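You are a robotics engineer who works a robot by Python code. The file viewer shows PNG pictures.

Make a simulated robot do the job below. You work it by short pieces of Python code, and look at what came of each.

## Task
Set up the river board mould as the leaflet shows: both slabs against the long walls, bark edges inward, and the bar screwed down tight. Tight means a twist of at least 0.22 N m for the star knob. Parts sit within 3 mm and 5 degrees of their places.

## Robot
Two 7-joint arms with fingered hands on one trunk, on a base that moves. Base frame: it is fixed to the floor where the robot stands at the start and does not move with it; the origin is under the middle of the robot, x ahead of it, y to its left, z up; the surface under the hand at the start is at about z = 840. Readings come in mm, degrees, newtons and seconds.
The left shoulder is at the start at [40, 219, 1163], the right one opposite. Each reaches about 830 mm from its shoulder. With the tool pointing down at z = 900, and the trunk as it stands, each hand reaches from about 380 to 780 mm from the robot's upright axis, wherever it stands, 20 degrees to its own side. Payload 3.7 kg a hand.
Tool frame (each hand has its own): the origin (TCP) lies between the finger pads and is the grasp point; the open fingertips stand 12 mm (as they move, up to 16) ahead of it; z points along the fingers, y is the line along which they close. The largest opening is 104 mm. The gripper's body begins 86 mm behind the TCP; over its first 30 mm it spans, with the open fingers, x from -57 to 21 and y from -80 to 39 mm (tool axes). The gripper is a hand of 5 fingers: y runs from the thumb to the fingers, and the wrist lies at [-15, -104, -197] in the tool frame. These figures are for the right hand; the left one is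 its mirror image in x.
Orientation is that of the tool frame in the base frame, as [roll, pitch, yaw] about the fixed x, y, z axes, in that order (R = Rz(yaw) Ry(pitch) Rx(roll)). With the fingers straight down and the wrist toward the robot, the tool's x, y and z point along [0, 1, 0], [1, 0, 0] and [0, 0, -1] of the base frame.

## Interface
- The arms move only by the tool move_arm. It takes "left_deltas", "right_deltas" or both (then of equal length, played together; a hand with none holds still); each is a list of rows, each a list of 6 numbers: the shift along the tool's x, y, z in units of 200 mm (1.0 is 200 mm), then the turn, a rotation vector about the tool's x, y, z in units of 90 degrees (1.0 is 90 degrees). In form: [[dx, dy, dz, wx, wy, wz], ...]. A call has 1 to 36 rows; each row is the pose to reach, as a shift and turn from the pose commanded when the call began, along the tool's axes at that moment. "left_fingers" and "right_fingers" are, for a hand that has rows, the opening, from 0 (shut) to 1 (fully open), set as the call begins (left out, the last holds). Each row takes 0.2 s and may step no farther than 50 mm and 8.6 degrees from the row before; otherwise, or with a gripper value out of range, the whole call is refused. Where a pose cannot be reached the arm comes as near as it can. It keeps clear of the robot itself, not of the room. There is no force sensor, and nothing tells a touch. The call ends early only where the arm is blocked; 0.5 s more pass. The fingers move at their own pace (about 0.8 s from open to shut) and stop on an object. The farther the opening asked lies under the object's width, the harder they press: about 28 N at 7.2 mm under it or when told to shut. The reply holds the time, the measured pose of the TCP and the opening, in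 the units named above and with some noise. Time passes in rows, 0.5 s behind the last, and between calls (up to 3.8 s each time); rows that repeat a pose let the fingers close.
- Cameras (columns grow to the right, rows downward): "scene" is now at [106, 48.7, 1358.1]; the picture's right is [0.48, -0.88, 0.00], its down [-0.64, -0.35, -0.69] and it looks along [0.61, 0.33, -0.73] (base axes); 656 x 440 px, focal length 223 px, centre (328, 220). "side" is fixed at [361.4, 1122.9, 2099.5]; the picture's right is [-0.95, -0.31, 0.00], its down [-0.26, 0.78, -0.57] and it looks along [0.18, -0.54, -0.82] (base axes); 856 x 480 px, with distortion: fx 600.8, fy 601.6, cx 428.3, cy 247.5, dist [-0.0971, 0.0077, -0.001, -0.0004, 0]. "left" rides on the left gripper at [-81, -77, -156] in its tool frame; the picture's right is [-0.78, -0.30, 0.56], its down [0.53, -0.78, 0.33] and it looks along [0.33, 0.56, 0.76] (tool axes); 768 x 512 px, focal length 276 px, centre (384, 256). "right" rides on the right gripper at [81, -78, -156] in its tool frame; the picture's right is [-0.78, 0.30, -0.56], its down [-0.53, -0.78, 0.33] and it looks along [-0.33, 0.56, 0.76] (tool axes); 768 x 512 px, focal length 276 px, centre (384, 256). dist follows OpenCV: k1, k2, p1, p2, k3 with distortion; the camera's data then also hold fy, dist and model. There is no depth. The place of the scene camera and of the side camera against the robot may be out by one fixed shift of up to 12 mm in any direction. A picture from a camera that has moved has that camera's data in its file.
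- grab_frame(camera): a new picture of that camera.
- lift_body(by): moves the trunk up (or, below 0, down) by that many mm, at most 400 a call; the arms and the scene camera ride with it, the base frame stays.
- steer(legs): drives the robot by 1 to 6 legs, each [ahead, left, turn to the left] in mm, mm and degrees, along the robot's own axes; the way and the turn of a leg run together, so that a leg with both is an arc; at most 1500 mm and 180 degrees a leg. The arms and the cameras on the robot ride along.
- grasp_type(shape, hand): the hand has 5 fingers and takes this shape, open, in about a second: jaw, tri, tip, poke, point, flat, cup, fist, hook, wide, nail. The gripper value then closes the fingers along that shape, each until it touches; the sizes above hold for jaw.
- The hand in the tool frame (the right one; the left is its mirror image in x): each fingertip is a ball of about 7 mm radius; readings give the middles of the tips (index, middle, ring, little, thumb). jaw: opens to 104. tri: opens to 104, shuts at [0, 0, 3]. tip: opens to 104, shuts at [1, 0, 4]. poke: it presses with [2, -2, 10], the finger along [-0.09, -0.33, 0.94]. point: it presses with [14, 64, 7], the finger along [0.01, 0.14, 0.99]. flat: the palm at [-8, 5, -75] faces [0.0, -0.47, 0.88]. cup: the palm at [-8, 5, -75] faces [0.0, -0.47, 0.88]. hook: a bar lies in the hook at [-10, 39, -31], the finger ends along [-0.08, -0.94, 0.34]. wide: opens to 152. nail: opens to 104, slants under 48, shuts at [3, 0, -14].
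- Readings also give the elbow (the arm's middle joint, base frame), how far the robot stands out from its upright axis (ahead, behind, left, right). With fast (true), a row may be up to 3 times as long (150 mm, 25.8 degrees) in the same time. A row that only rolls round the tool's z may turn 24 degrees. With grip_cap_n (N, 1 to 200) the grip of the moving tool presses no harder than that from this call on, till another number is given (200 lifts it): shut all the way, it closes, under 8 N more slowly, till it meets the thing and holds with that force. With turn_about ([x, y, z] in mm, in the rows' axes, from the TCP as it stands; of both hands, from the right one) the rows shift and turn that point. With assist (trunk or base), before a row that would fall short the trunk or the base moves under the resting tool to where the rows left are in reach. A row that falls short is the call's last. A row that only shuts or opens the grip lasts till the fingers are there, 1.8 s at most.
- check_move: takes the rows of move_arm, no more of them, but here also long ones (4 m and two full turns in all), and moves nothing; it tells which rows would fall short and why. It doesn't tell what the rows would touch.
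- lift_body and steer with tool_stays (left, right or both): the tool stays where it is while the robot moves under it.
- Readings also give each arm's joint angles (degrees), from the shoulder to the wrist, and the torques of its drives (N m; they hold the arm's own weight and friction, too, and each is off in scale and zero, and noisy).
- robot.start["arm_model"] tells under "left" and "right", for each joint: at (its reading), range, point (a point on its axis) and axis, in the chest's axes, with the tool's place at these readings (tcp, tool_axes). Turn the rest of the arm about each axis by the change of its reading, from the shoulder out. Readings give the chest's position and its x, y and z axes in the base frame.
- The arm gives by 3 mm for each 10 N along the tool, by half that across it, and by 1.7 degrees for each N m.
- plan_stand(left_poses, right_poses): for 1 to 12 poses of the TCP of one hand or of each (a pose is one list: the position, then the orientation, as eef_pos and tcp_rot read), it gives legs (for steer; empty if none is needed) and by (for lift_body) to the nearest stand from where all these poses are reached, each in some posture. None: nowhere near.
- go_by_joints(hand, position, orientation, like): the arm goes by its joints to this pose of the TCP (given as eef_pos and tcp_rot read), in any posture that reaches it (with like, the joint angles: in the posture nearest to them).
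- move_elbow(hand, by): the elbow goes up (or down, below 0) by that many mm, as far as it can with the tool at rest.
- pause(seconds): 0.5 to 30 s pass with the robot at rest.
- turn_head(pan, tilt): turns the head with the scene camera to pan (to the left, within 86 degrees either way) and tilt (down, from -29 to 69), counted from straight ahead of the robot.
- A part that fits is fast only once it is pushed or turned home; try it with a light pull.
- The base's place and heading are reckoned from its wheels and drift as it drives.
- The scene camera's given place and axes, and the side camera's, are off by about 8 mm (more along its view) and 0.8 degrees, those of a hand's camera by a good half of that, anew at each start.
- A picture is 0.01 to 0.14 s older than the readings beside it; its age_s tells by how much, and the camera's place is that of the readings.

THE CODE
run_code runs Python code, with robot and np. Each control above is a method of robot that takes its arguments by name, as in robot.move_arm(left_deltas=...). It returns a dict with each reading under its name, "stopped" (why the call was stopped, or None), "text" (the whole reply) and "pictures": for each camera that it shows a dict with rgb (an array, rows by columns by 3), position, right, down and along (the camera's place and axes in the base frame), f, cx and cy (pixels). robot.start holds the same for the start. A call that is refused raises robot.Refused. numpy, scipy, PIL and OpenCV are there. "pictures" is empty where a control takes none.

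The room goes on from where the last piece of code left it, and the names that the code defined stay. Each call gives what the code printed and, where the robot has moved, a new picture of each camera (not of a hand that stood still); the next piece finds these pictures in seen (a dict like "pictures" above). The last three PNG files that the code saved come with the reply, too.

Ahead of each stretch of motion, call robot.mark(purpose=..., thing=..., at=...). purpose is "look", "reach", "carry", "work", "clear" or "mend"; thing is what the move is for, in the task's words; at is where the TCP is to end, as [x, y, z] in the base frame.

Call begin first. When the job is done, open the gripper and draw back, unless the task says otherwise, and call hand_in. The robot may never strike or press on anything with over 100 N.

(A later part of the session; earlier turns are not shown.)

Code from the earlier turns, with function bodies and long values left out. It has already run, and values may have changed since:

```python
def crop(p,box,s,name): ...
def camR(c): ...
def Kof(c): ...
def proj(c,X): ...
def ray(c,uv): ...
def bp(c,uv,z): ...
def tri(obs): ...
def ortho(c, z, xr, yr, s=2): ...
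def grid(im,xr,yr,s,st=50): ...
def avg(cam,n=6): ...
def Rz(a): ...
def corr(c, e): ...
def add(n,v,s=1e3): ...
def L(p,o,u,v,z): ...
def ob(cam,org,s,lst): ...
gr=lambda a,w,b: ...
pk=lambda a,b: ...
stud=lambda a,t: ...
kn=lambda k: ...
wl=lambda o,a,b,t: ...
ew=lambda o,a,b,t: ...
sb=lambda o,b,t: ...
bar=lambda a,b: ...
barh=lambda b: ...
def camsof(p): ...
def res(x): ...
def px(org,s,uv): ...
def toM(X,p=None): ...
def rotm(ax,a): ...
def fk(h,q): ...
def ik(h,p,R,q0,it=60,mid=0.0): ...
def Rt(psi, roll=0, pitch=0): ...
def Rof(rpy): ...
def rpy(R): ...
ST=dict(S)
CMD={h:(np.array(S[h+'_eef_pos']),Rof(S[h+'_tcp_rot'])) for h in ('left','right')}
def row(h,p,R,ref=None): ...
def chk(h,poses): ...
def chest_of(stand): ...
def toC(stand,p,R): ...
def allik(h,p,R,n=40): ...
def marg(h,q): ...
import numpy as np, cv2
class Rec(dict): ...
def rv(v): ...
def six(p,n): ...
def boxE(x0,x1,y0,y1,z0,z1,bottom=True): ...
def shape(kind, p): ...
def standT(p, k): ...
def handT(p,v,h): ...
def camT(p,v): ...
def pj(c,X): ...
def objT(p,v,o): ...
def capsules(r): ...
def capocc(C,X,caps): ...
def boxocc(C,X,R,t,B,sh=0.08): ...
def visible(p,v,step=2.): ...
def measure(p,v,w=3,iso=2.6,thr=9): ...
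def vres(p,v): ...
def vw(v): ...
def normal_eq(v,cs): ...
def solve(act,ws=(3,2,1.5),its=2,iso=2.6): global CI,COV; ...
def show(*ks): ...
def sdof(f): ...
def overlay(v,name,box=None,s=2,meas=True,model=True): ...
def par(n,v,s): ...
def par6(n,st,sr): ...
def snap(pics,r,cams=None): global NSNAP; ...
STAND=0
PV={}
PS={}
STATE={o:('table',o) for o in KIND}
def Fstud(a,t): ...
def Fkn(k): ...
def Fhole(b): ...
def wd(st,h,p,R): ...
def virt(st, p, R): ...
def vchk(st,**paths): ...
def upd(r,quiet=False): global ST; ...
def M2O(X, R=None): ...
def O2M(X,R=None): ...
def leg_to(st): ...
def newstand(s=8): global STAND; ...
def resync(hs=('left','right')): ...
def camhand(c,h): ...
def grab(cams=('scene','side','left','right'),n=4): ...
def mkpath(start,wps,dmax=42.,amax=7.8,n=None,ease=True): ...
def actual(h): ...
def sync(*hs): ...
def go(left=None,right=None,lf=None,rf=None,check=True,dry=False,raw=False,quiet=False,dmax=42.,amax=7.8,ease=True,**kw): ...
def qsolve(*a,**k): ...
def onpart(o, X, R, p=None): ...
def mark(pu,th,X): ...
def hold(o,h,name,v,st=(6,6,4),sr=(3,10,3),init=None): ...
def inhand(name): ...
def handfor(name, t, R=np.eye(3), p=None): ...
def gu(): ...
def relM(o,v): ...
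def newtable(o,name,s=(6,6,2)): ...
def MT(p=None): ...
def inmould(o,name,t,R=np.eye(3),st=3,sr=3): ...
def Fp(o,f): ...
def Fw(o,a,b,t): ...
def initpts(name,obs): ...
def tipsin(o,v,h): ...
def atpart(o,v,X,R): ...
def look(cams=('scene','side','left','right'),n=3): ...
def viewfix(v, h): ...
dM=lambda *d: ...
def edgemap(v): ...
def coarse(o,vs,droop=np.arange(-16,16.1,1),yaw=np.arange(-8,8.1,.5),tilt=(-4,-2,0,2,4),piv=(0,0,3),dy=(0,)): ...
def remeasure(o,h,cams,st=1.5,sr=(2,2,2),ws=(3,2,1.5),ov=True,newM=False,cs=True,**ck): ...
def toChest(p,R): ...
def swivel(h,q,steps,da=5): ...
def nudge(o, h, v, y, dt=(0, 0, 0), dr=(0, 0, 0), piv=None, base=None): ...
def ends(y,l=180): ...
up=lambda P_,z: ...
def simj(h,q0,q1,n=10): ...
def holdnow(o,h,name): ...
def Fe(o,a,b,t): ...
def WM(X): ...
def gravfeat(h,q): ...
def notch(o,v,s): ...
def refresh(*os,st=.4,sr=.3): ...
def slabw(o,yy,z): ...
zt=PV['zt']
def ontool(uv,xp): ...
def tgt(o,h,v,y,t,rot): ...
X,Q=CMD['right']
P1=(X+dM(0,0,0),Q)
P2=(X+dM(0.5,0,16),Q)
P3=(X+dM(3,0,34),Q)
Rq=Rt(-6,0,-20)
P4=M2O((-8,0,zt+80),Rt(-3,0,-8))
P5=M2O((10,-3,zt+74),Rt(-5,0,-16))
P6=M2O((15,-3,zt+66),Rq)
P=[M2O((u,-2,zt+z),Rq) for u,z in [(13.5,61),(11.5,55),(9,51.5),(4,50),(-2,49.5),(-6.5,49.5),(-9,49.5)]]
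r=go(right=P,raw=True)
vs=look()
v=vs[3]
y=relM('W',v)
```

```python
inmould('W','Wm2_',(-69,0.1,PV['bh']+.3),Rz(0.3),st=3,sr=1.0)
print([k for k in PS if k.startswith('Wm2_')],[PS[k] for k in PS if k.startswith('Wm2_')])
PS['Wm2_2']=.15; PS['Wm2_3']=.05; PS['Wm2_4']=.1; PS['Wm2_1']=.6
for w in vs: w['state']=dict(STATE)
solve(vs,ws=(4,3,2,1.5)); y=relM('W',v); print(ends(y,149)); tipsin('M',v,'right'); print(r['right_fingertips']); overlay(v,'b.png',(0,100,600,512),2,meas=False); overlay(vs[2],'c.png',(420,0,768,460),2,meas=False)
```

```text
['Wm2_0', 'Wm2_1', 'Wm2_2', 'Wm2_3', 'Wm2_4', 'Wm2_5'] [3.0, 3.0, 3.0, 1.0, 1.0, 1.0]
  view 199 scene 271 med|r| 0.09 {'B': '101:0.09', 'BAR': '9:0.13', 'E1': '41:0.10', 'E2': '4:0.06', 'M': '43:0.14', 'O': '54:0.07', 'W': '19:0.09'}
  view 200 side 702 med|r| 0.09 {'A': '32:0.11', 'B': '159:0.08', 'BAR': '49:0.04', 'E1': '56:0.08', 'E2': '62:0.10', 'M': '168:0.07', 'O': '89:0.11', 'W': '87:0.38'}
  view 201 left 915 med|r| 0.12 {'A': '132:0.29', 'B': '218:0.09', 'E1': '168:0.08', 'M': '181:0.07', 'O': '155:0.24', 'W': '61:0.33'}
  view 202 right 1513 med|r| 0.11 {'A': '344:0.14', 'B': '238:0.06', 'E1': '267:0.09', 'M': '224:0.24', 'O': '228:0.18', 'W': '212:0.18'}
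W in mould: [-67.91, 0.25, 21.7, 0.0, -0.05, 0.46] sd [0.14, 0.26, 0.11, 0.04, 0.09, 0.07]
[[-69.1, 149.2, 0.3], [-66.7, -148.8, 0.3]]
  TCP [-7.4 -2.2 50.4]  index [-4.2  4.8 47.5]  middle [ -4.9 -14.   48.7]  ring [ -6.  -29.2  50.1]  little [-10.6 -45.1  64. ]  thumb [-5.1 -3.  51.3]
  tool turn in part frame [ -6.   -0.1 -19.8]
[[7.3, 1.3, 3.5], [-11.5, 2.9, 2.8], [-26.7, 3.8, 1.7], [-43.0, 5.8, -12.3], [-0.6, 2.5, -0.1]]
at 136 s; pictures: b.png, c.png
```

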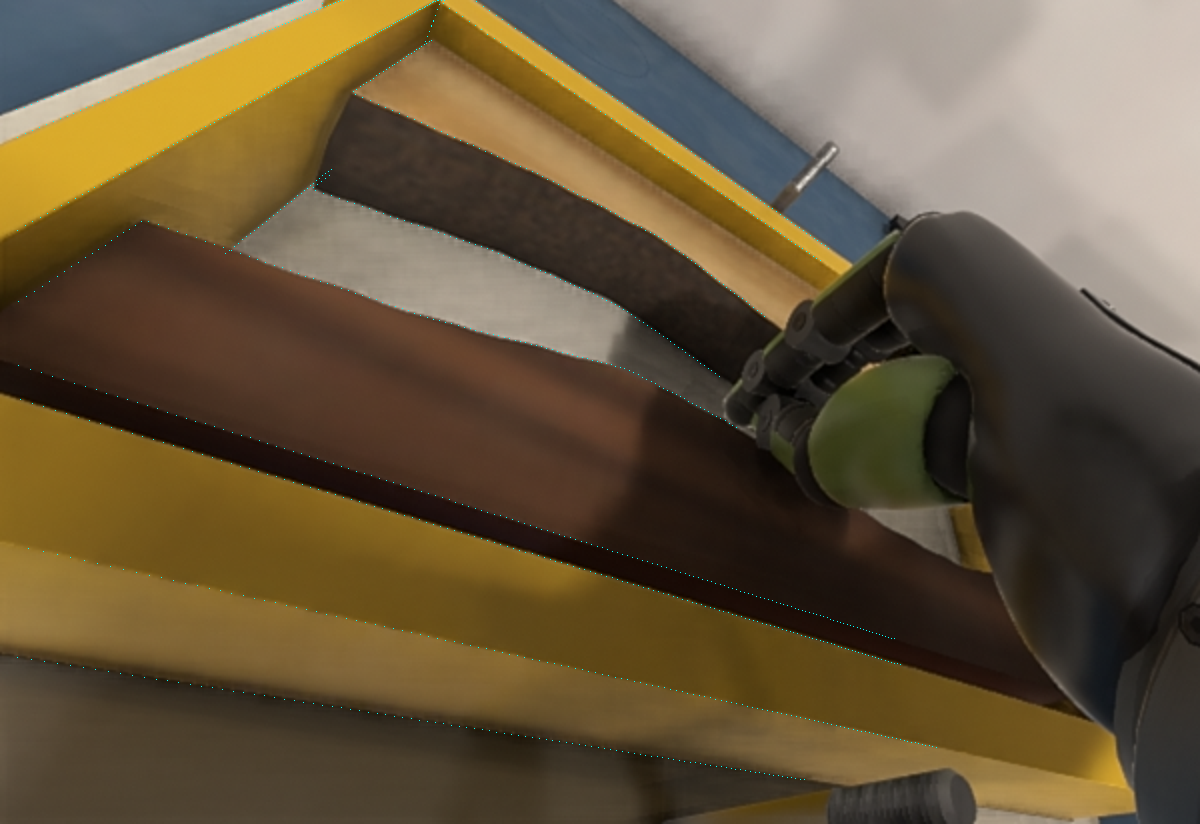

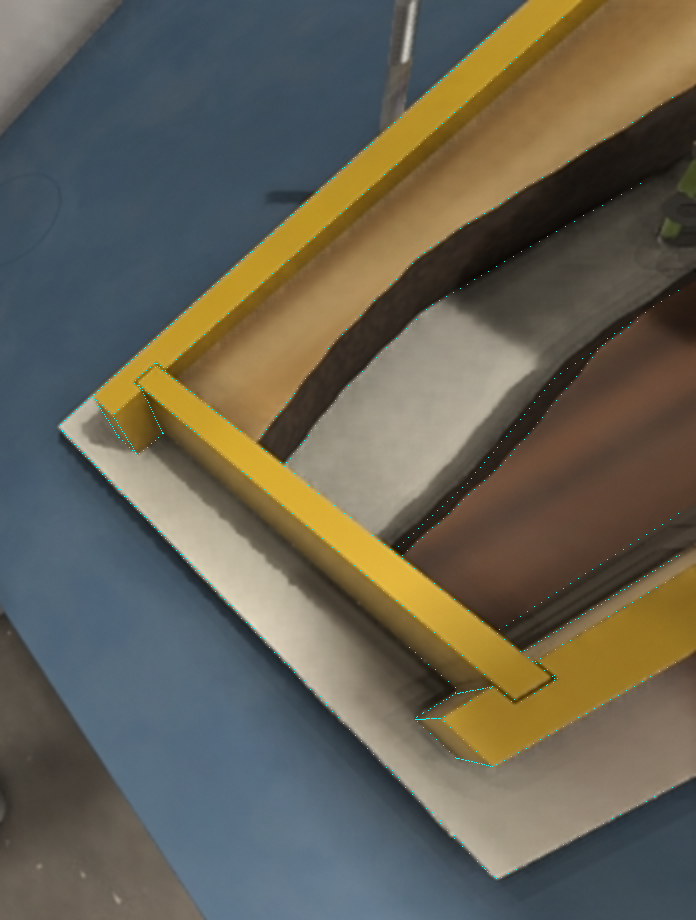

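```python
overlay(vs[2],'b.png',(580,120,768,360),5,meas=False); overlay(vs[1],'c.png',(440,270,550,450),6,meas=False); overlay(vs[3],'d.png',(0,130,260,360),4.5,meas=False)
print(O2M(camT(PV,vs[2])['position']),O2M(camT(PV,vs[3])['position']))
```

```text
[ -60.8  206.6 1153.1] [-126.5   88.2 1015.6]
at 136 s; pictures: b.png, c.png, d.png
```

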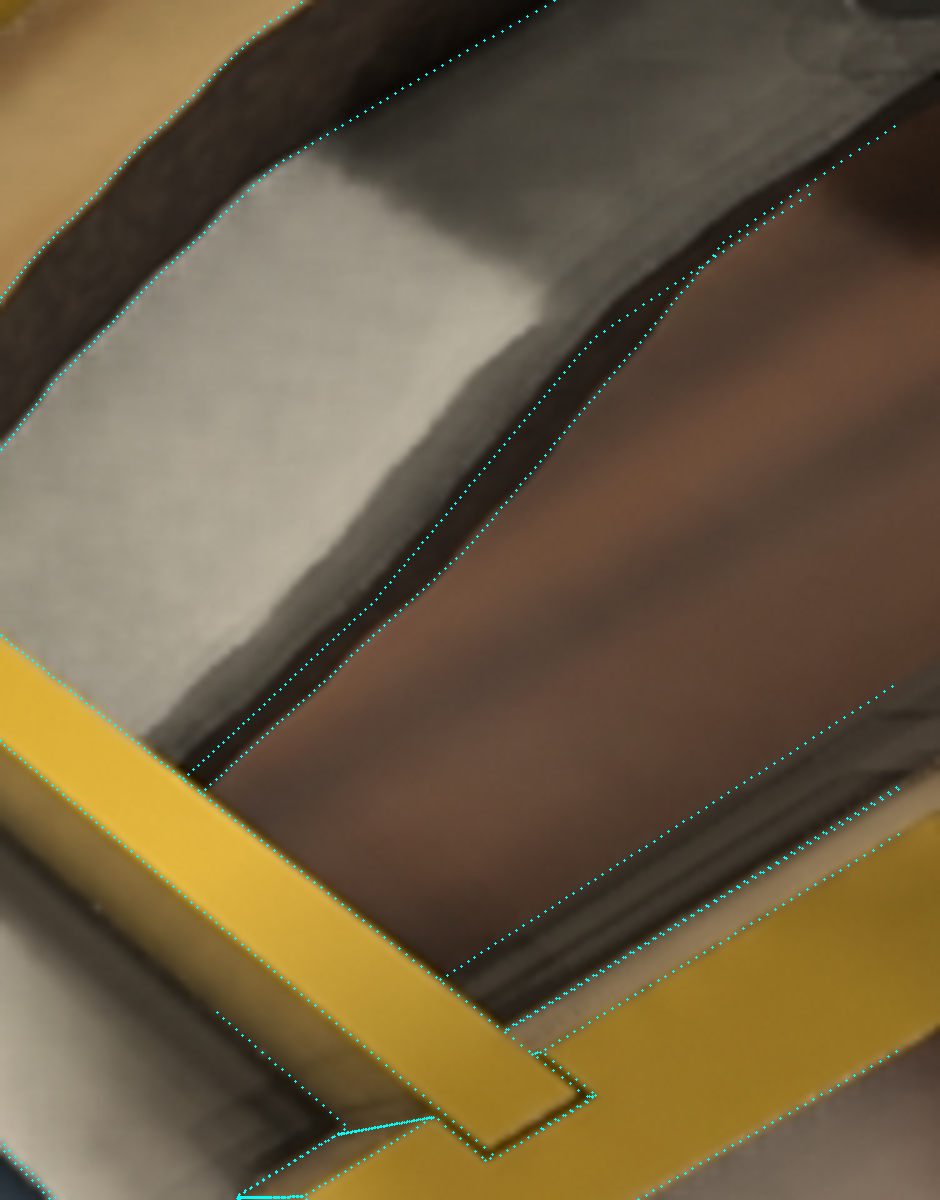

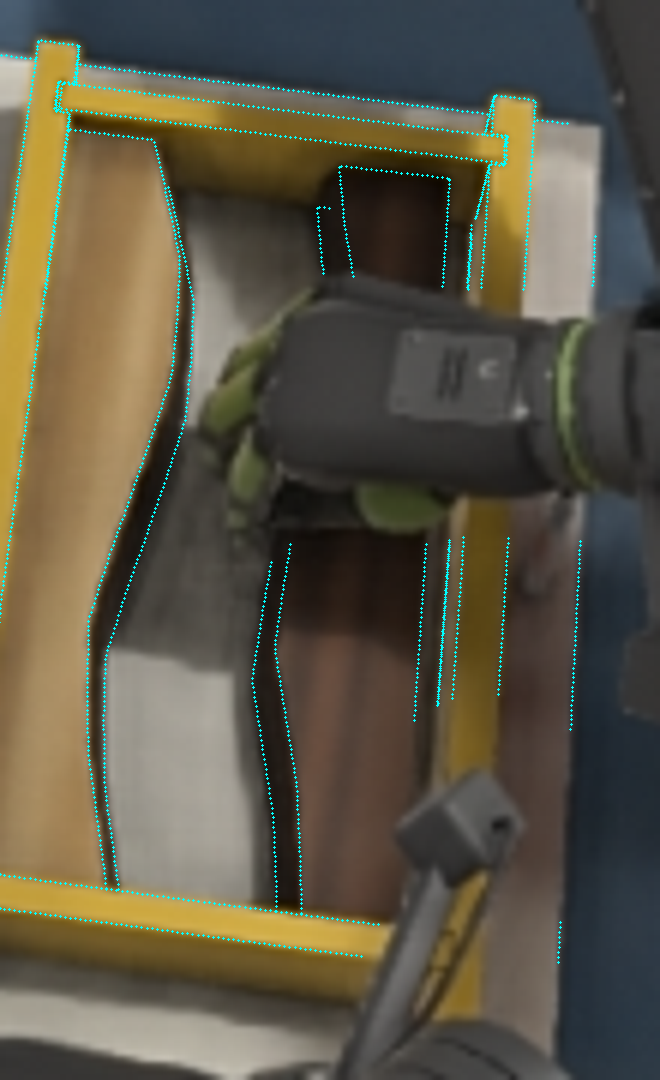

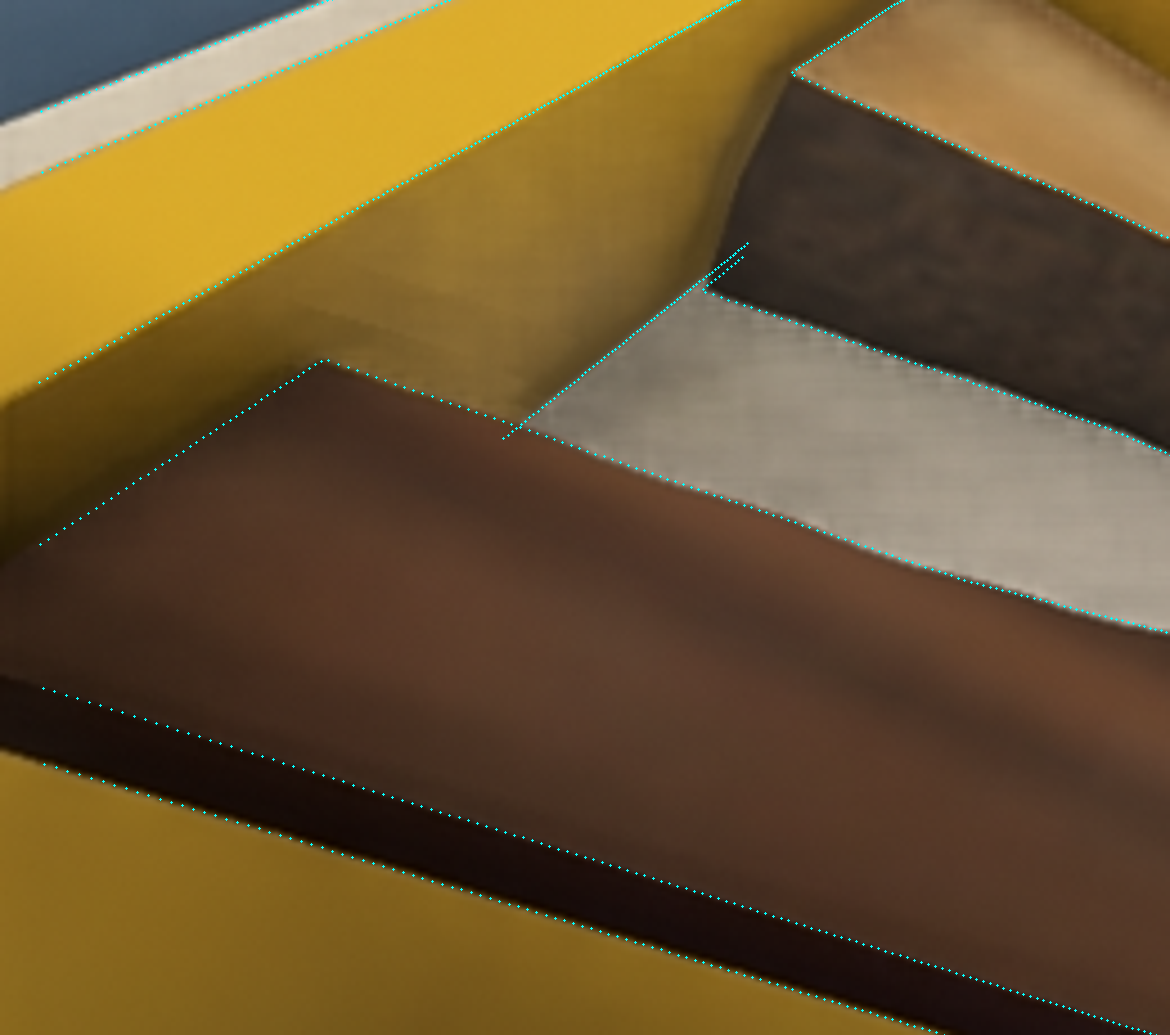

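```python
P=[M2O((u,-2.5,zt+z),Rt(-6,0,p)) for u,z,p in [(-12,49,-19),(-16,48.5,-17.5),(-19.5,48,-16),(-22,48,-15),(-23.3,48,-15)]]
mark('work','walnut slab',P[-1][0])
r=go(right=P,raw=True)
def flat(o,name,t,yaw,st=1.5,sr=.6):
    inmould(o,name,t,Rz(yaw),st=st,sr=sr); PS[name+'2']=.3; PS[name+'3']=.1; PS[name+'4']=.2; PS[name+'1']=.7
flat('W','Wm3_',(-80.3,0.2,PV['bh']+.3),0); newtable('M','M_w3',(1,1,.2)); refresh('A','B','E1','E2',st=.5,sr=.5)
vs=look(); v=vs[3]; solve(vs); y=relM('W',v); print(ends(y,149)); relM('A',v); relM('B',v); relM('O',v); tipsin('M',v,'right'); print([round(PV['M_w3'+k],2) for k in 'xya']); overlay(vs[2],'b.png',(580,120,768,360),4,meas=False); overlay(vs[1],'c.png',(440,270,550,450),5,meas=False)
```

```text
t 137.6 stopped None
right 5 rows; at M [-22.   -4.4 890.9] off cmd (M axes) [1.26, -1.91, 0.94] [-0.04, 0.02, -0.06] open 0.0 q [69.1, -1.6, -109.2, 110.7, -163.6, 103.9, -66.8] tau [12.56, -4.16, 5.36, 2.75, -0.79, 0.55, 0.06]
  view 203 scene 279 med|r| 0.09 {'B': '102:0.09', 'BAR': '9:0.11', 'E1': '43:0.11', 'E2': '3:0.07', 'M': '41:0.08', 'O': '65:0.07', 'W': '16:0.10'}
  view 204 side 665 med|r| 0.08 {'A': '33:0.12', 'B': '159:0.08', 'BAR': '49:0.03', 'E1': '56:0.07', 'E2': '62:0.08', 'M': '174:0.08', 'O': '87:0.10', 'W': '45:0.50'}
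  view 205 left 806 med|r| 0.10 {'A': '96:0.15', 'B': '212:0.07', 'E1': '168:0.09', 'M': '149:0.08', 'O': '161:0.24', 'W': '20:3.51'}
  view 206 right 1413 med|r| 0.09 {'A': '328:0.10', 'B': '240:0.04', 'E1': '270:0.07', 'M': '264:0.16', 'O': '224:0.17', 'W': '87:0.35'}
W in mould: [-78.18, 1.29, 22.11, 0.05, 0.03, 0.13] sd [0.19, 0.41, 0.21, 0.09, 0.18, 0.17]
[[-78.5, 150.3, 0.9], [-77.9, -147.7, 0.6]]
A in mould: [-88.18, 0.2, 13.46, -0.04, 0.24, -0.1] sd [0.2, 0.22, 0.28, 0.08, 0.17, 0.05]
B in mould: [88.97, 0.44, 14.14, 0.0, -0.56, 0.01] sd [0.3, 0.12, 0.18, 0.06, 0.3, 0.07]
O in mould: [80.85, -0.77, 21.88, 0.02, -0.13, -0.03] sd [0.06, 0.05, 0.09, 0.03, 0.06, 0.03]
  TCP [-21.7  -3.8  49.9]  index [-19.8   3.2  47.2]  middle [-19.9 -14.8  47.8]  ring [-20.4 -30.8  49.3]  little [-23.8 -46.8  63.3]  thumb [-18.4  -6.   52.2]
  tool turn in part frame [ -6.1   0.  -15. ]
[np.float64(429.28), np.float64(572.98), np.float64(10.06)]
at 138 s; pictures: scene, right, side, b.png, c.png
```

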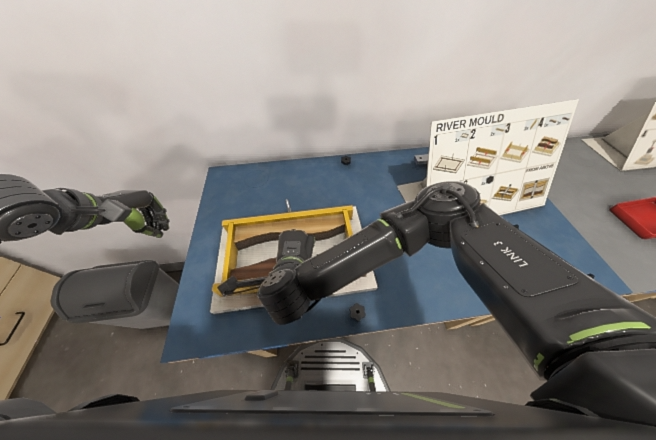

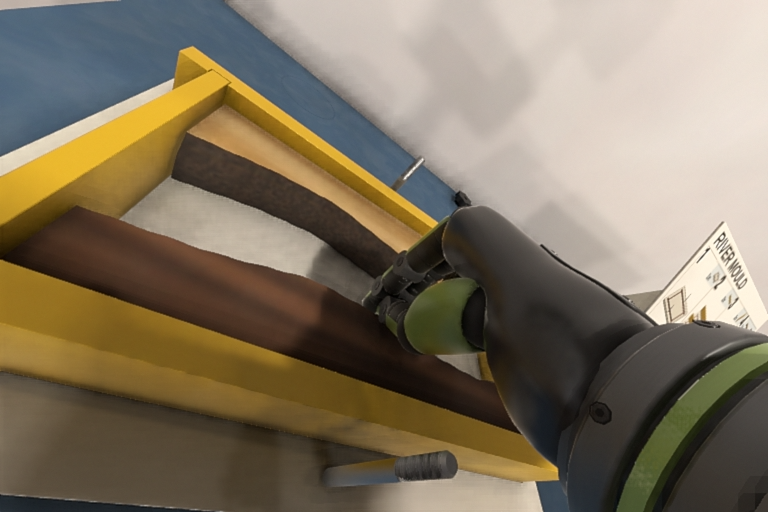

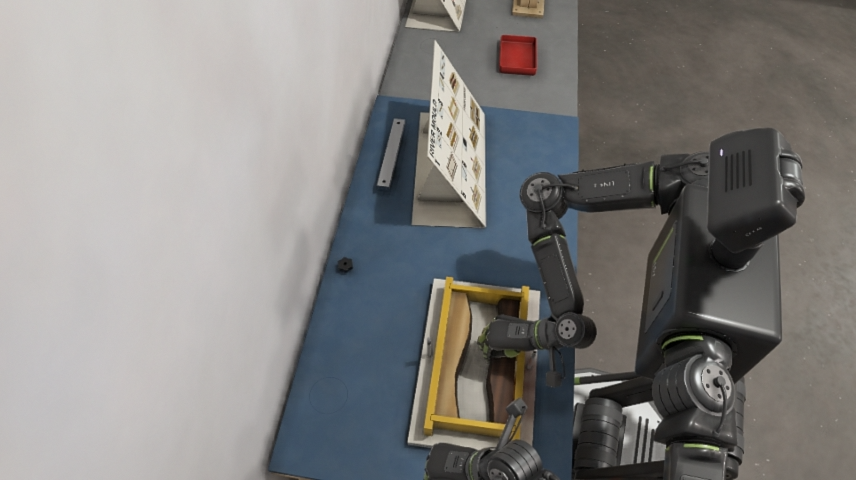

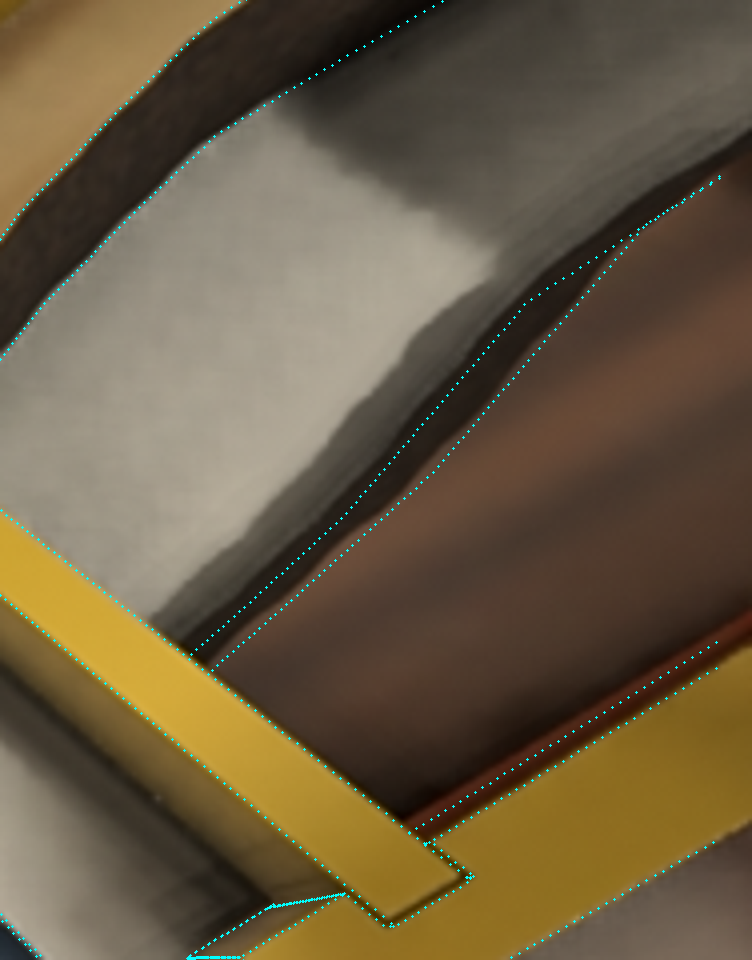

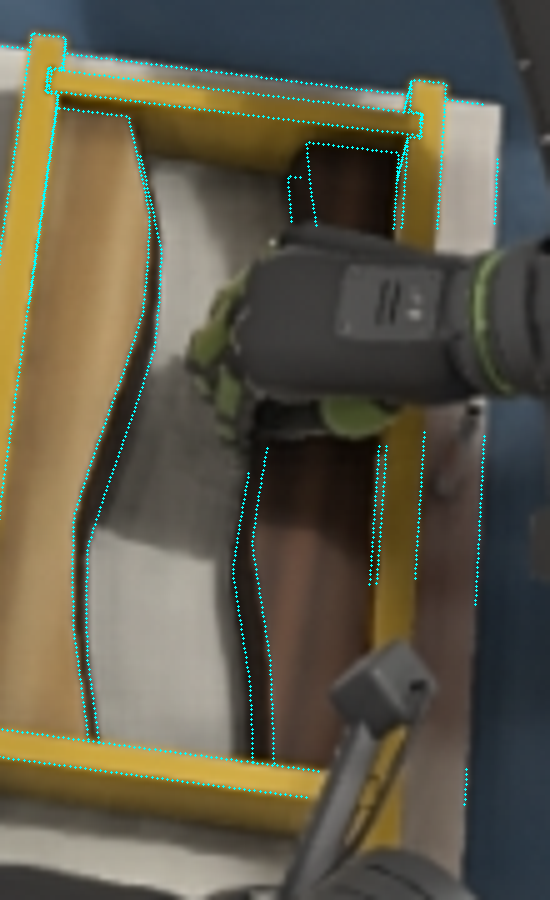

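```python
print([k for k in PV if 'bev' in k.lower() or k.startswith('Wb') or k.startswith('Ob')],[round(PV[k],2) for k in PV if 'bev' in k.lower() or k.startswith('Wb') or k.startswith('Ob')])
flat('W','Wm4_',(-76,0.2,PV['bh']+.3),0)
for w in vs: w['state']=dict(STATE)
solve(vs,ws=(4,3,2,1.5)); y=relM('W',v); print(ends(y,149)); overlay(vs[2],'b.png',(580,120,768,360),4,meas=False); overlay(vs[3],'c.png',(0,130,520,450),2.4,meas=False); print(r['right_fingertips'])
```

```text
['Wb', 'Ob'] [np.float64(5.35), np.float64(7.39)]
  view 203 scene 266 med|r| 0.08 {'B': '89:0.08', 'BAR': '9:0.09', 'E1': '44:0.10', 'E2': '3:0.07', 'M': '41:0.07', 'O': '64:0.07', 'W': '16:0.08'}
  view 204 side 702 med|r| 0.08 {'A': '32:0.14', 'B': '159:0.08', 'BAR': '49:0.03', 'E1': '56:0.06', 'E2': '62:0.08', 'M': '175:0.08', 'O': '104:0.09', 'W': '65:0.39'}
  view 205 left 981 med|r| 0.12 {'A': '126:0.12', 'B': '212:0.08', 'E1': '168:0.09', 'M': '173:0.10', 'O': '185:0.21', 'W': '117:0.55'}
  view 206 right 1482 med|r| 0.09 {'A': '324:0.09', 'B': '240:0.04', 'E1': '267:0.08', 'M': '288:0.10', 'O': '240:0.16', 'W': '123:0.34'}
W in mould: [-77.25, 0.85, 21.21, 0.02, -0.47, -0.16] sd [0.17, 0.33, 0.19, 0.08, 0.17, 0.08]
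[[-76.8, 149.8, -0.1], [-77.7, -148.2, -0.2]]
[[7.2, 0.4, 2.9], [-10.8, 2.3, 2.8], [-26.7, 3.8, 1.7], [-43.0, 5.8, -12.3], [-1.8, 3.9, -1.3]]
at 138 s; pictures: b.png, c.png
```

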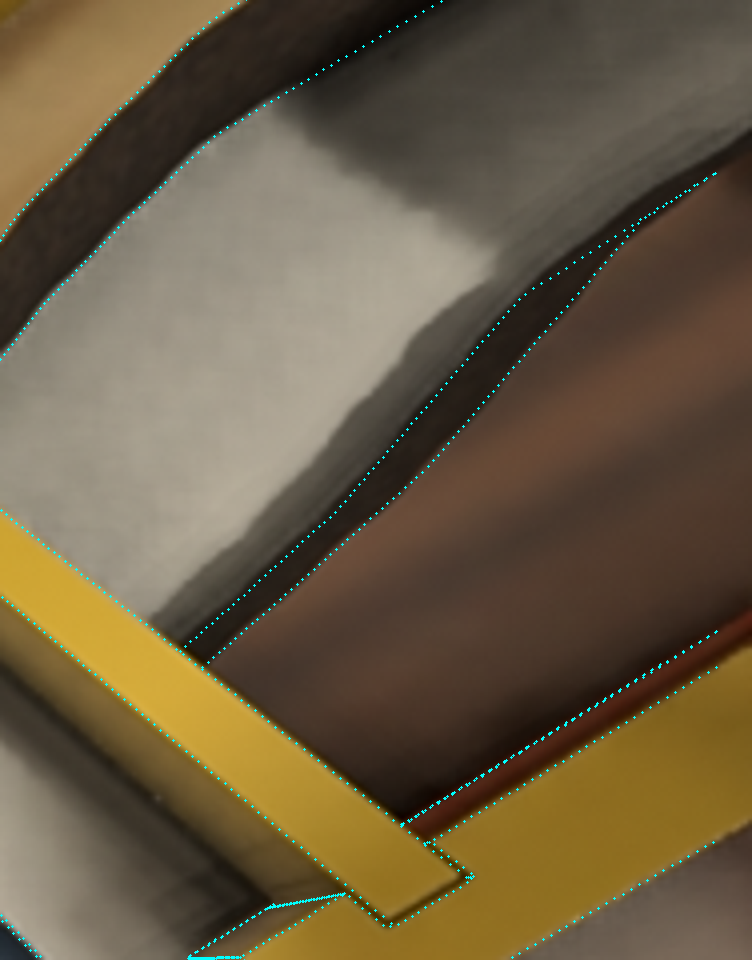

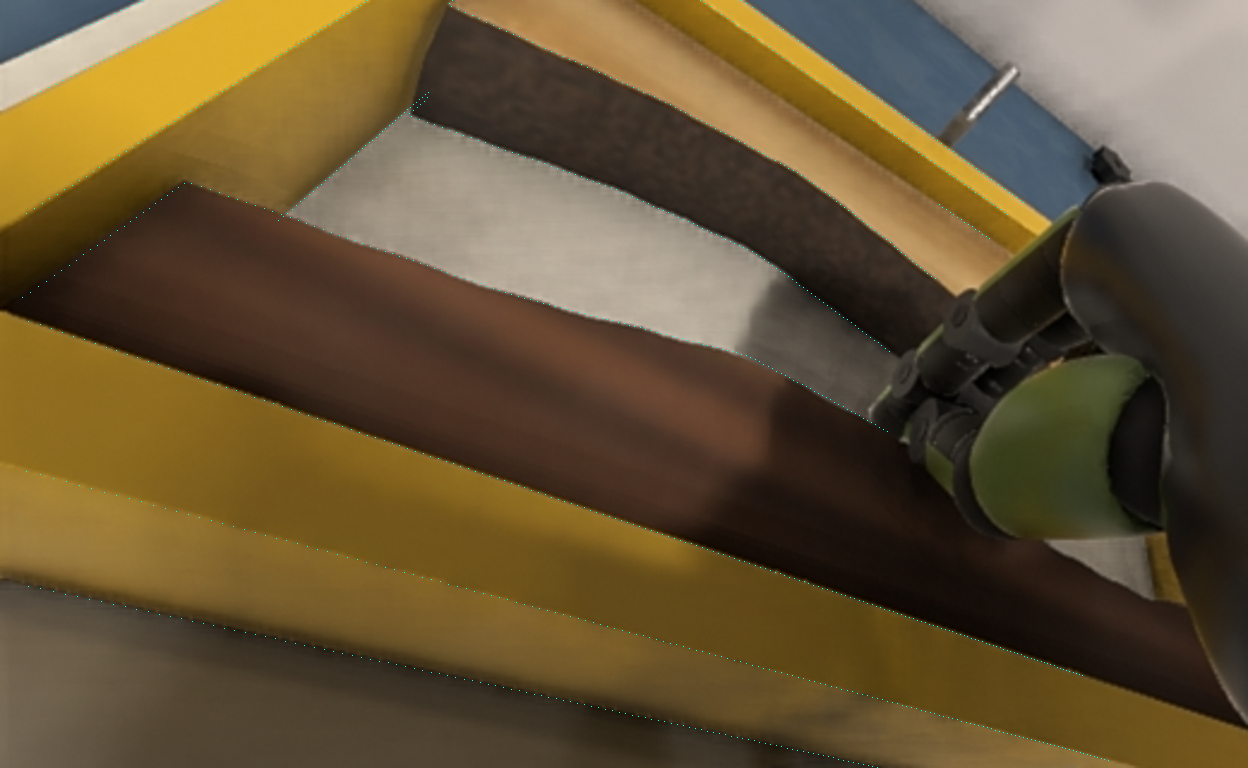

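```python
P=[M2O((u,-1.5,zt+z),Rt(-6,0,p)) for u,z,p in [(-26,47.5,-15),(-28,47.3,-15),(-29,47.3,-15)]]
mark('work','walnut slab',P[-1][0])
r=go(right=P,raw=True)
flat('W','Wm5_',(-80.3,0.5,PV['bh']+.3),0); newtable('M','M_w5',(1,1,.2)); refresh('A','B','E1','E2',st=.5,sr=.5)
vs=look(); v=vs[3]; solve(vs); y=relM('W',v); print(ends(y,149)); relM('A',v); relM('B',v); relM('O',v); tipsin('M',v,'right'); print([round(PV['M_w5'+k],2) for k in 'xya']); overlay(vs[2],'b.png',(580,120,768,360),4,meas=False)
```

```text
t 138.3 stopped None
right 3 rows; at M [-25.   -2.3 890.9] off cmd (M axes) [3.97, -0.79, 1.66] [0.08, -0.09, -0.23] open 0.0 q [68.9, -2.1, -109.4, 110.9, -163.8, 104.7, -66.3] tau [10.6, -5.09, 4.46, 3.72, -0.15, 0.26, 0.01]
  view 207 scene 278 med|r| 0.08 {'A': '1:0.00', 'B': '85:0.08', 'BAR': '9:0.09', 'E1': '45:0.09', 'E2': '5:0.06', 'M': '44:0.07', 'O': '72:0.07', 'W': '17:0.07'}
  view 208 side 710 med|r| 0.08 {'A': '31:0.13', 'B': '159:0.08', 'BAR': '49:0.03', 'E1': '57:0.07', 'E2': '63:0.09', 'M': '177:0.07', 'O': '109:0.09', 'W': '65:0.49'}
  view 209 left 881 med|r| 0.12 {'A': '82:0.12', 'B': '216:0.12', 'E1': '170:0.11', 'M': '144:0.06', 'O': '187:0.20', 'W': '82:0.53'}
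  view 210 right 1462 med|r| 0.10 {'A': '300:0.10', 'B': '236:0.04', 'E1': '277:0.07', 'M': '269:0.14', 'O': '250:0.14', 'W': '130:0.34'}
W in mould: [-80.1, 1.75, 21.41, -0.0, -0.25, 0.05] sd [0.16, 0.18, 0.19, 0.08, 0.17, 0.08]
[[-80.2, 150.8, 0.0], [-80.0, -147.2, 0.0]]
A in mould: [-88.42, 0.19, 13.53, -0.04, -0.11, -0.06] sd [0.37, 0.21, 0.28, 0.08, 0.39, 0.05]
B in mould: [89.07, 0.42, 14.15, -0.0, -0.64, -0.01] sd [0.31, 0.12, 0.17, 0.06, 0.31, 0.07]
O in mould: [80.85, -0.78, 21.91, 0.02, -0.13, -0.03] sd [0.06, 0.05, 0.09, 0.03, 0.06, 0.03]
  TCP [-24.7  -2.4  50.3]  index [-21.3   3.8  48.3]  middle [-23.  -13.5  48.2]  ring [-23.5 -29.4  49.7]  little [-27.  -45.5  63.7]  thumb [-21.6  -5.   52.9]
  tool turn in part frame [ -6.2   0.1 -15.1]
[np.float64(429.26), np.float64(573.03), np.float64(10.07)]
at 138 s; pictures: scene, right, side, b.png
```

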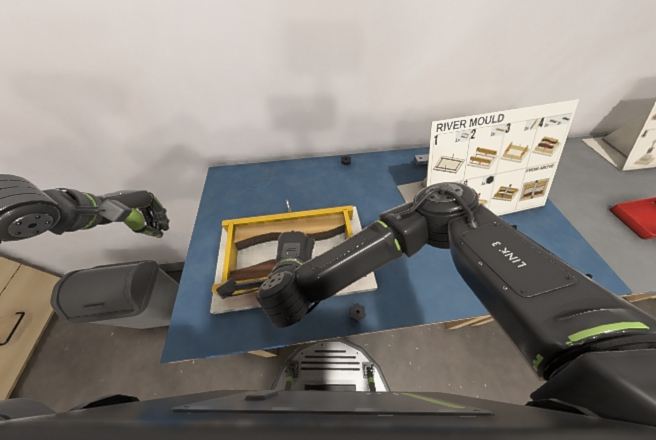

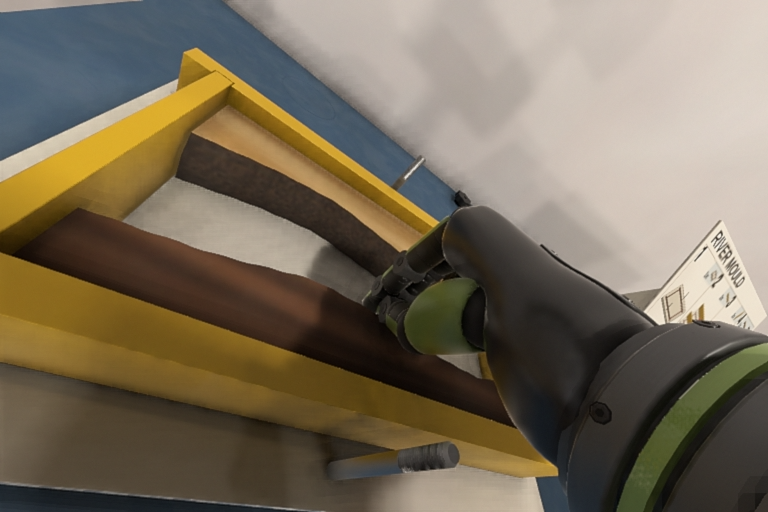

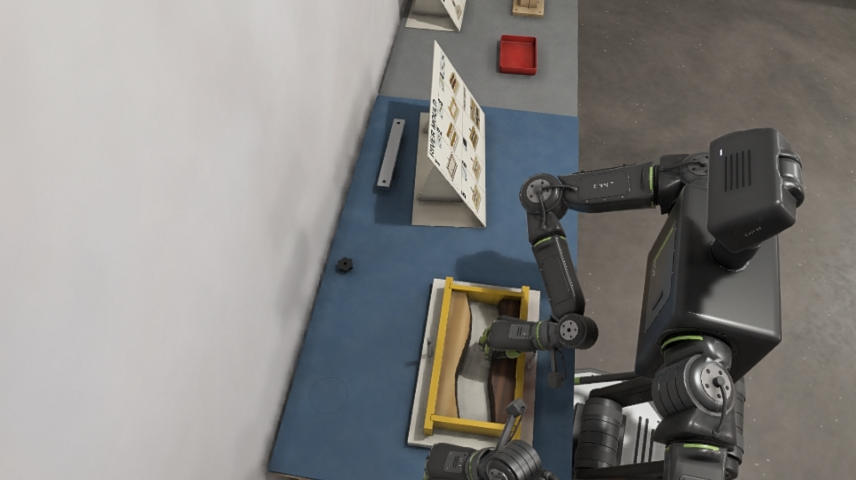

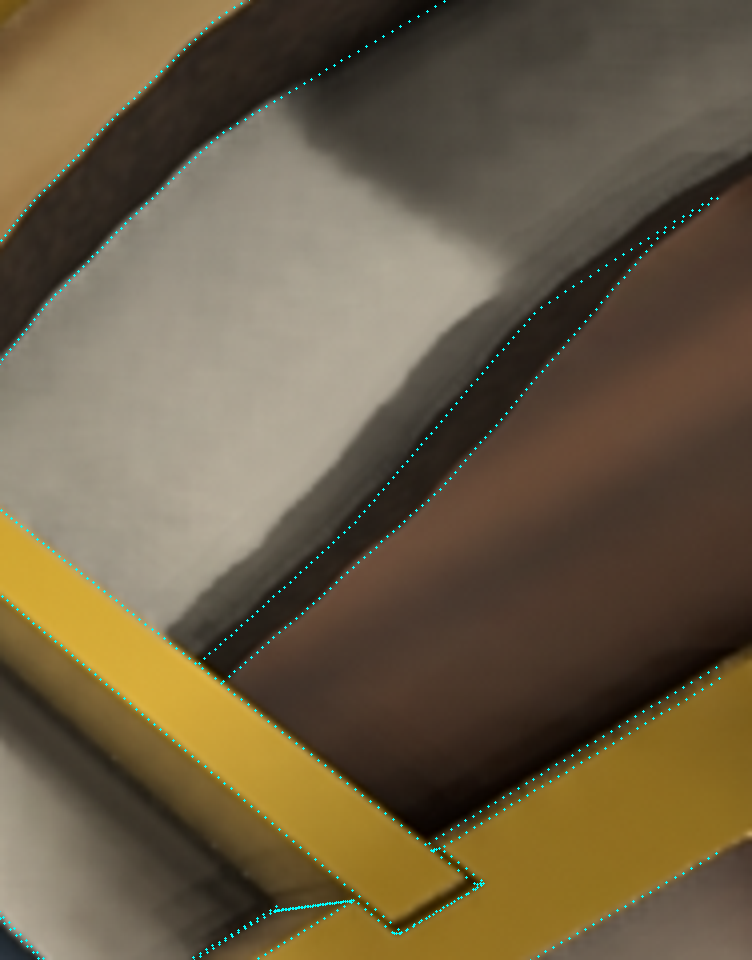

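```python
print(STATE['BAR']); yb=relM('BAR',vs[1]); 
for e in (-127.5,0,127.5): print(O2M(onpart('BAR',(0,e,33),np.eye(3))[0]))
print({k:round(PV[k],2) for k in PV if k.lower().startswith(('bar','r','k','s')) and not k.startswith(('right','scene','side')) and len(k)<7})
overlay(vs[1],'b.png',(320,20,520,300),4.2,meas=False)
crop(vs[0],(330,90,590,250),4.5,'c.png') if 'rgb' in vs[0] else crop(seen['scene'],(330,90,590,250),4.5,'c.png')
print(vs[0].keys()); print(robot.start['arm_model']['left']); print({k:ST[k] for k in ST if k not in('pictures','text')})
```

```text
('table', 'BAR')
BAR in mould: [300.35, -586.06, 0.0, 0.0, 0.0, -0.22] sd [0.45, 0.35, 0.0, 0.0, 0.0, 0.05]
[ 299.8 -713.6  874.8]
[ 300.3 -586.1  874.8]
[ 300.8 -458.6  874.8]
{'BARx': np.float64(827.43), 'BARy': np.float64(48.49), 'BARa': np.float64(9.84), 'sl': np.float64(297.91), 'st': np.float64(33.69), 'barl': np.float64(255.55), 'barw': np.float64(31.53), 'barh': np.float64(33.32), 'su': np.float64(111.73), 'sh': np.float64(82.53), 'kh': np.float64(19.85), 'K1x': np.float64(281.6), 'K1y': np.float64(404.11), 'K2x': np.float64(811.66), 'K2y': np.float64(425.19), 'bart': np.float64(15.59), 's1x': np.float64(-1.29), 's1y': np.float64(-3.33), 's1a': np.float64(-0.23)}
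dict_keys(['id', 'cam', 'c', 'snap', 'stand', 'hand', 'state', 'caps', 'rd', 'G', 'm', 'lin', 'r'])
{'at': [4.06, 104.84, 25.3, 100.73, 100.67, -79.44, 17.08], 'range': [[-66.0, 170.0], [-23.0, 147.0], [-147.0, 147.0], [2.0, 144.0], [-164.0, 164.0], [-115.0, 115.0], [-172.0, 172.0]], 'point': [[38.4, 147.9, 1.0], [38.4, 216.4, 1.2], [36.6, 308.3, 25.7], [50.0, 520.6, 92.4], [133.5, 512.2, 138.7], [304.7, 454.7, 222.4], [337.9, 454.9, 178.6]], 'axis': [[0.0, -1.0, -0.0024], [0.9974, -0.0002, 0.0721], [0.0185, -0.9661, -0.2576], [0.4892, 0.2335, -0.8403], [-0.8602, 0.2885, -0.4206], [-0.2323, -0.9558, -0.1805], [-0.604, -0.0037, 0.797]], 'slides': [False, False, False, False, False, False, False], 'tcp': [409.7, 440.6, 25.4], 'tool_axes': [[-0.0019, 1.0, 0.0033], [1.0, 0.0018, 0.0027], [0.0027, 0.0033, -1.0]]}
{'stopped': None, 'time_s': 138.3, 'left_eef_pos': [411.2, 856.8, 990.8], 'left_tcp_rot': [-177.3, 0.3, 90.5], 'left_opening': 2.2, 'left_shape': 'jaw', 'left_fingertips': [[-6.0, 8.0, 4.4], [10.6, 7.6, 3.8], [28.4, 8.8, 0.4], [41.9, 10.7, -12.9], [0.1, -9.0, 2.6]], 'left_joint angles': [110.1, 97.1, -116.3, 128.6, 64.2, -57.9, 37.6], 'left_joint torques': [4.41, -3.24, 4.62, 1.03, -0.6, 0.51, 0.02], 'left_elbow': [52.5, 999.2, 1214.8], 'right_eef_pos': [405.5, 571.2, 893.0], 'right_tcp_rot': [164.9, 0.0, 93.9], 'right_opening': 0.0, 'right_shape': 'jaw', 'right_fingertips': [[6.6, 2.1, 2.7], [-10.8, 2.3, 2.8], [-26.7, 3.8, 1.7], [-43.0, 5.8, -12.3], [-2.2, 4.0, -1.6]], 'right_joint angles': [68.9, -2.1, -109.4, 110.9, -163.8, 104.7, -66.3], 'right_joint torques': [10.6, -5.09, 4.46, 3.72, -0.15, 0.26, 0.01], 'right_elbow': [383.0, 281.2, 1110.8], 'trunk travel left (down, up)': [-468.0, 4.0], 'robot x, y, heading': [44.3, 463.8, 1.5], 'stands out': [428.0, 293.0, 606.0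, 274.0], 'chest position': [46.8, 467.0, 1228.3], 'chest axes': [[0.9996, 0.0291, -0.002], [-0.0291, 0.9996, -0.0024], [0.0019, 0.0025, 1.0]], 'head pan, tilt': [0.0, 55.1], 'arm_model': {'left': {'at': [4.06, 104.84, 25.3, 100.73, 100.67, -79.44, 17.08], 'range': [[-66.0, 170.0], [-23.0, 147.0], [-147.0, 147.0], [2.0, 144.0], [-164.0, 164.0], [-115.0, 115.0], [-172.0, 172.0]], 'point': [[38.4, 147.9, 1.0], [38.4, 216.4, 1.2], [36.6, 308.3, 25.7], [50.0, 520.6, 92.4], [133.5, 512.2, 138.7], [304.7, 454.7, 222.4], [337.9, 454.9, 178.6]], 'axis': [[0.0, -1.0, -0.0024], [0.9974, -0.0002, 0.0721], [0.0185, -0.9661, -0.2576], [0.4892, 0.2335, -0.8403], [-0.8602, 0.2885, -0.4206], [-0.2323, -0.9558, -0.1805], [-0.604, -0.0037, 0.797]], 'slides': [False, False, False, False, False, False, False], 'tcp': [409.7, 440.6, 25.4], 'tool_axes': [[-0.0019, 1.0, 0.0033], [1.0, 0.0018, 0.0027], [0.0027, 0.0033, -1.0]]}, 'right': {'at': [115.34, 5.17, -79.56, 96.72, -100.64, 100.41, -90.41], 'range': [[-66.0, 170.0], [-23.0, 147.0], [-147.0, 147.0], [2.0, 144.0], [-164.0, 164.0], [-115.0, 115.0], [-172.0, 172.0]], 'point': [[38.4, -153.4, 0.3], [38.4, -221.9, 0.1], [124.0, -230.5, 40.8], [323.8, -231.2, 139.7], [332.0, -138.6, 163.0], [311.5, 57.1, 193.4], [344.6, 57.3, 149.5]], 'axis': [[0.0, -1.0, -0.0024], [0.4292, 0.0021, -0.9032], [0.8995, -0.0911, 0.4272], [-0.4368, -0.1825, 0.8808], [-0.1031, 0.9829, 0.1526], [-0.7976, 0.01, -0.6031], [0.6032, 0.0032, -0.7976]], 'slides': [False, False, False, False, False, False, False], 'tcp': [416.3, 72.9, -3.6], 'tool_axes': [[0.0004, 1.0, 0.0042], [1.0, -0.0004, 0.0017], [0.0017, 0.0042, -1.0]]}}, "right joints allow a turn about the tool's z of": [290.0, -120.0], "left joints allow a turn about the tool's z of": [200.0, -130.0]}
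at 138 s; pictures: b.png, c.png
```

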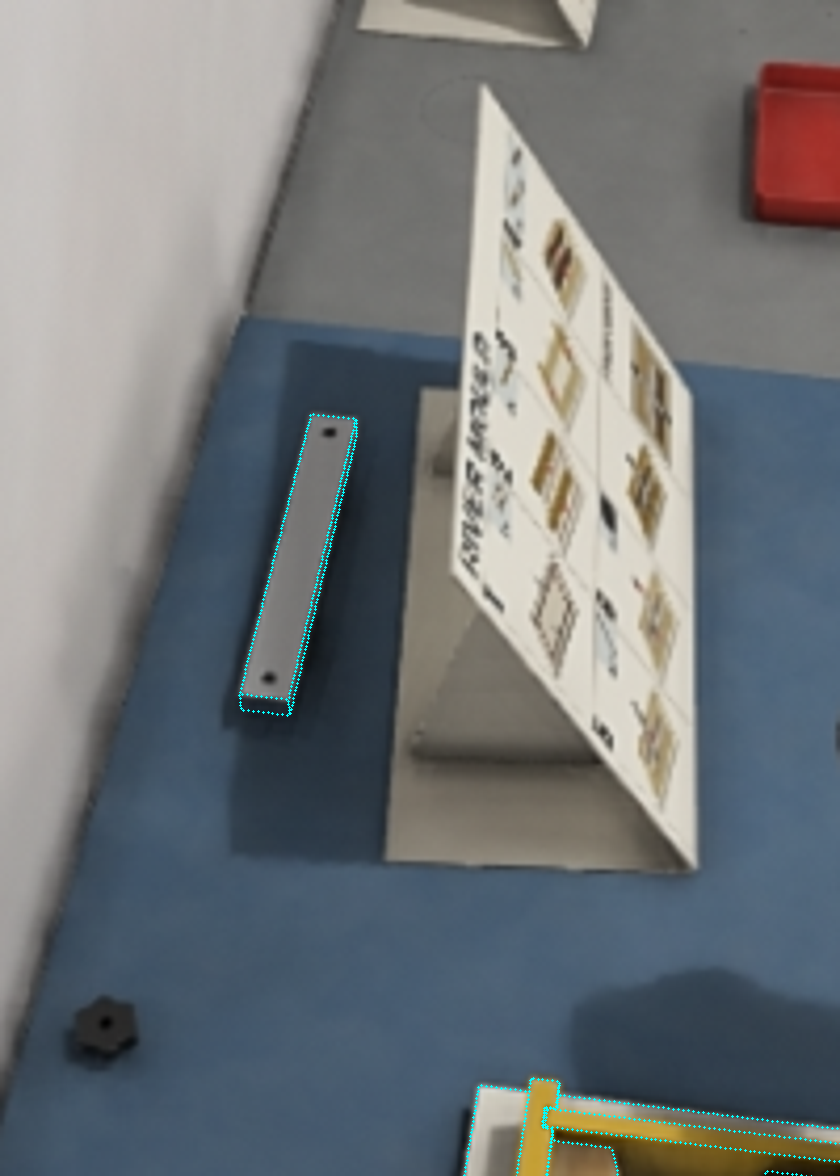

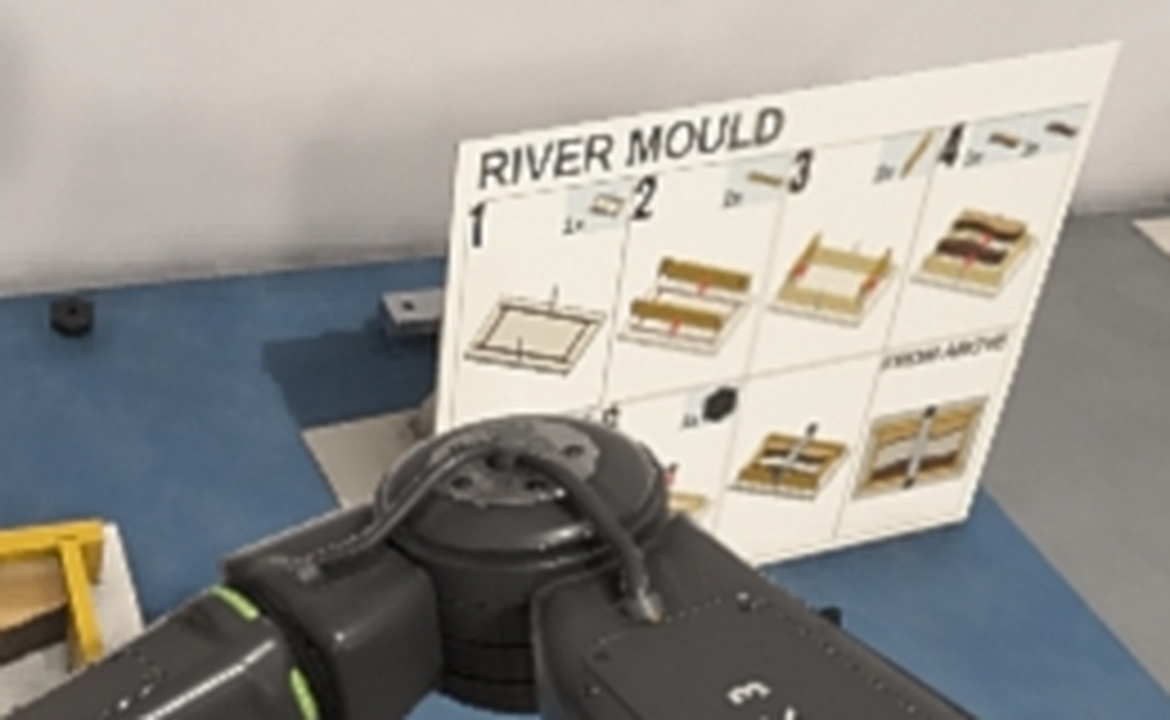

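```python
cs=camT(PV,vs[1]); 
def bpM(c,uv,z): 
    return O2M(bp(c,uv,z+zt))-[0,0,zt]
Rs,ts=standT(PV,STAND); print(ts,Rs[0])
W2M=lambda X:(lambda Rm,tm:Rm.T@(X-tm))(*objT(PV,vs[1],'M'))
for n,p,z in [('plate rear-left',(385,860),2),('plate front-left',(697,868),1),('plate rear-right',(420,388),2),('front-right',(692,395),1),('gusset rear bottom',(413,760),2),('gusset front',(600,765),2),('gusset2 rear',(433,477),2)]:
    print(n,W2M(bp(cs,px((320,20),4.2,p),zt+z)))
```

```text
[-3.2 -3.2  0. ] [1. 0. 0.]
plate rear-left [ 209.1 -365.     2.2]
plate front-left [  17.  -387.1    1.2]
plate rear-right [ 250.2 -783.4    2.2]
front-right [  56.5 -805.5    1.2]
gusset rear bottom [ 203.8 -445.7    2.2]
gusset front [  85.3 -458.6    2.2]
gusset2 rear [ 228.  -696.5    2.2]
at 138 s; pictures: none, as the robot has not moved
```

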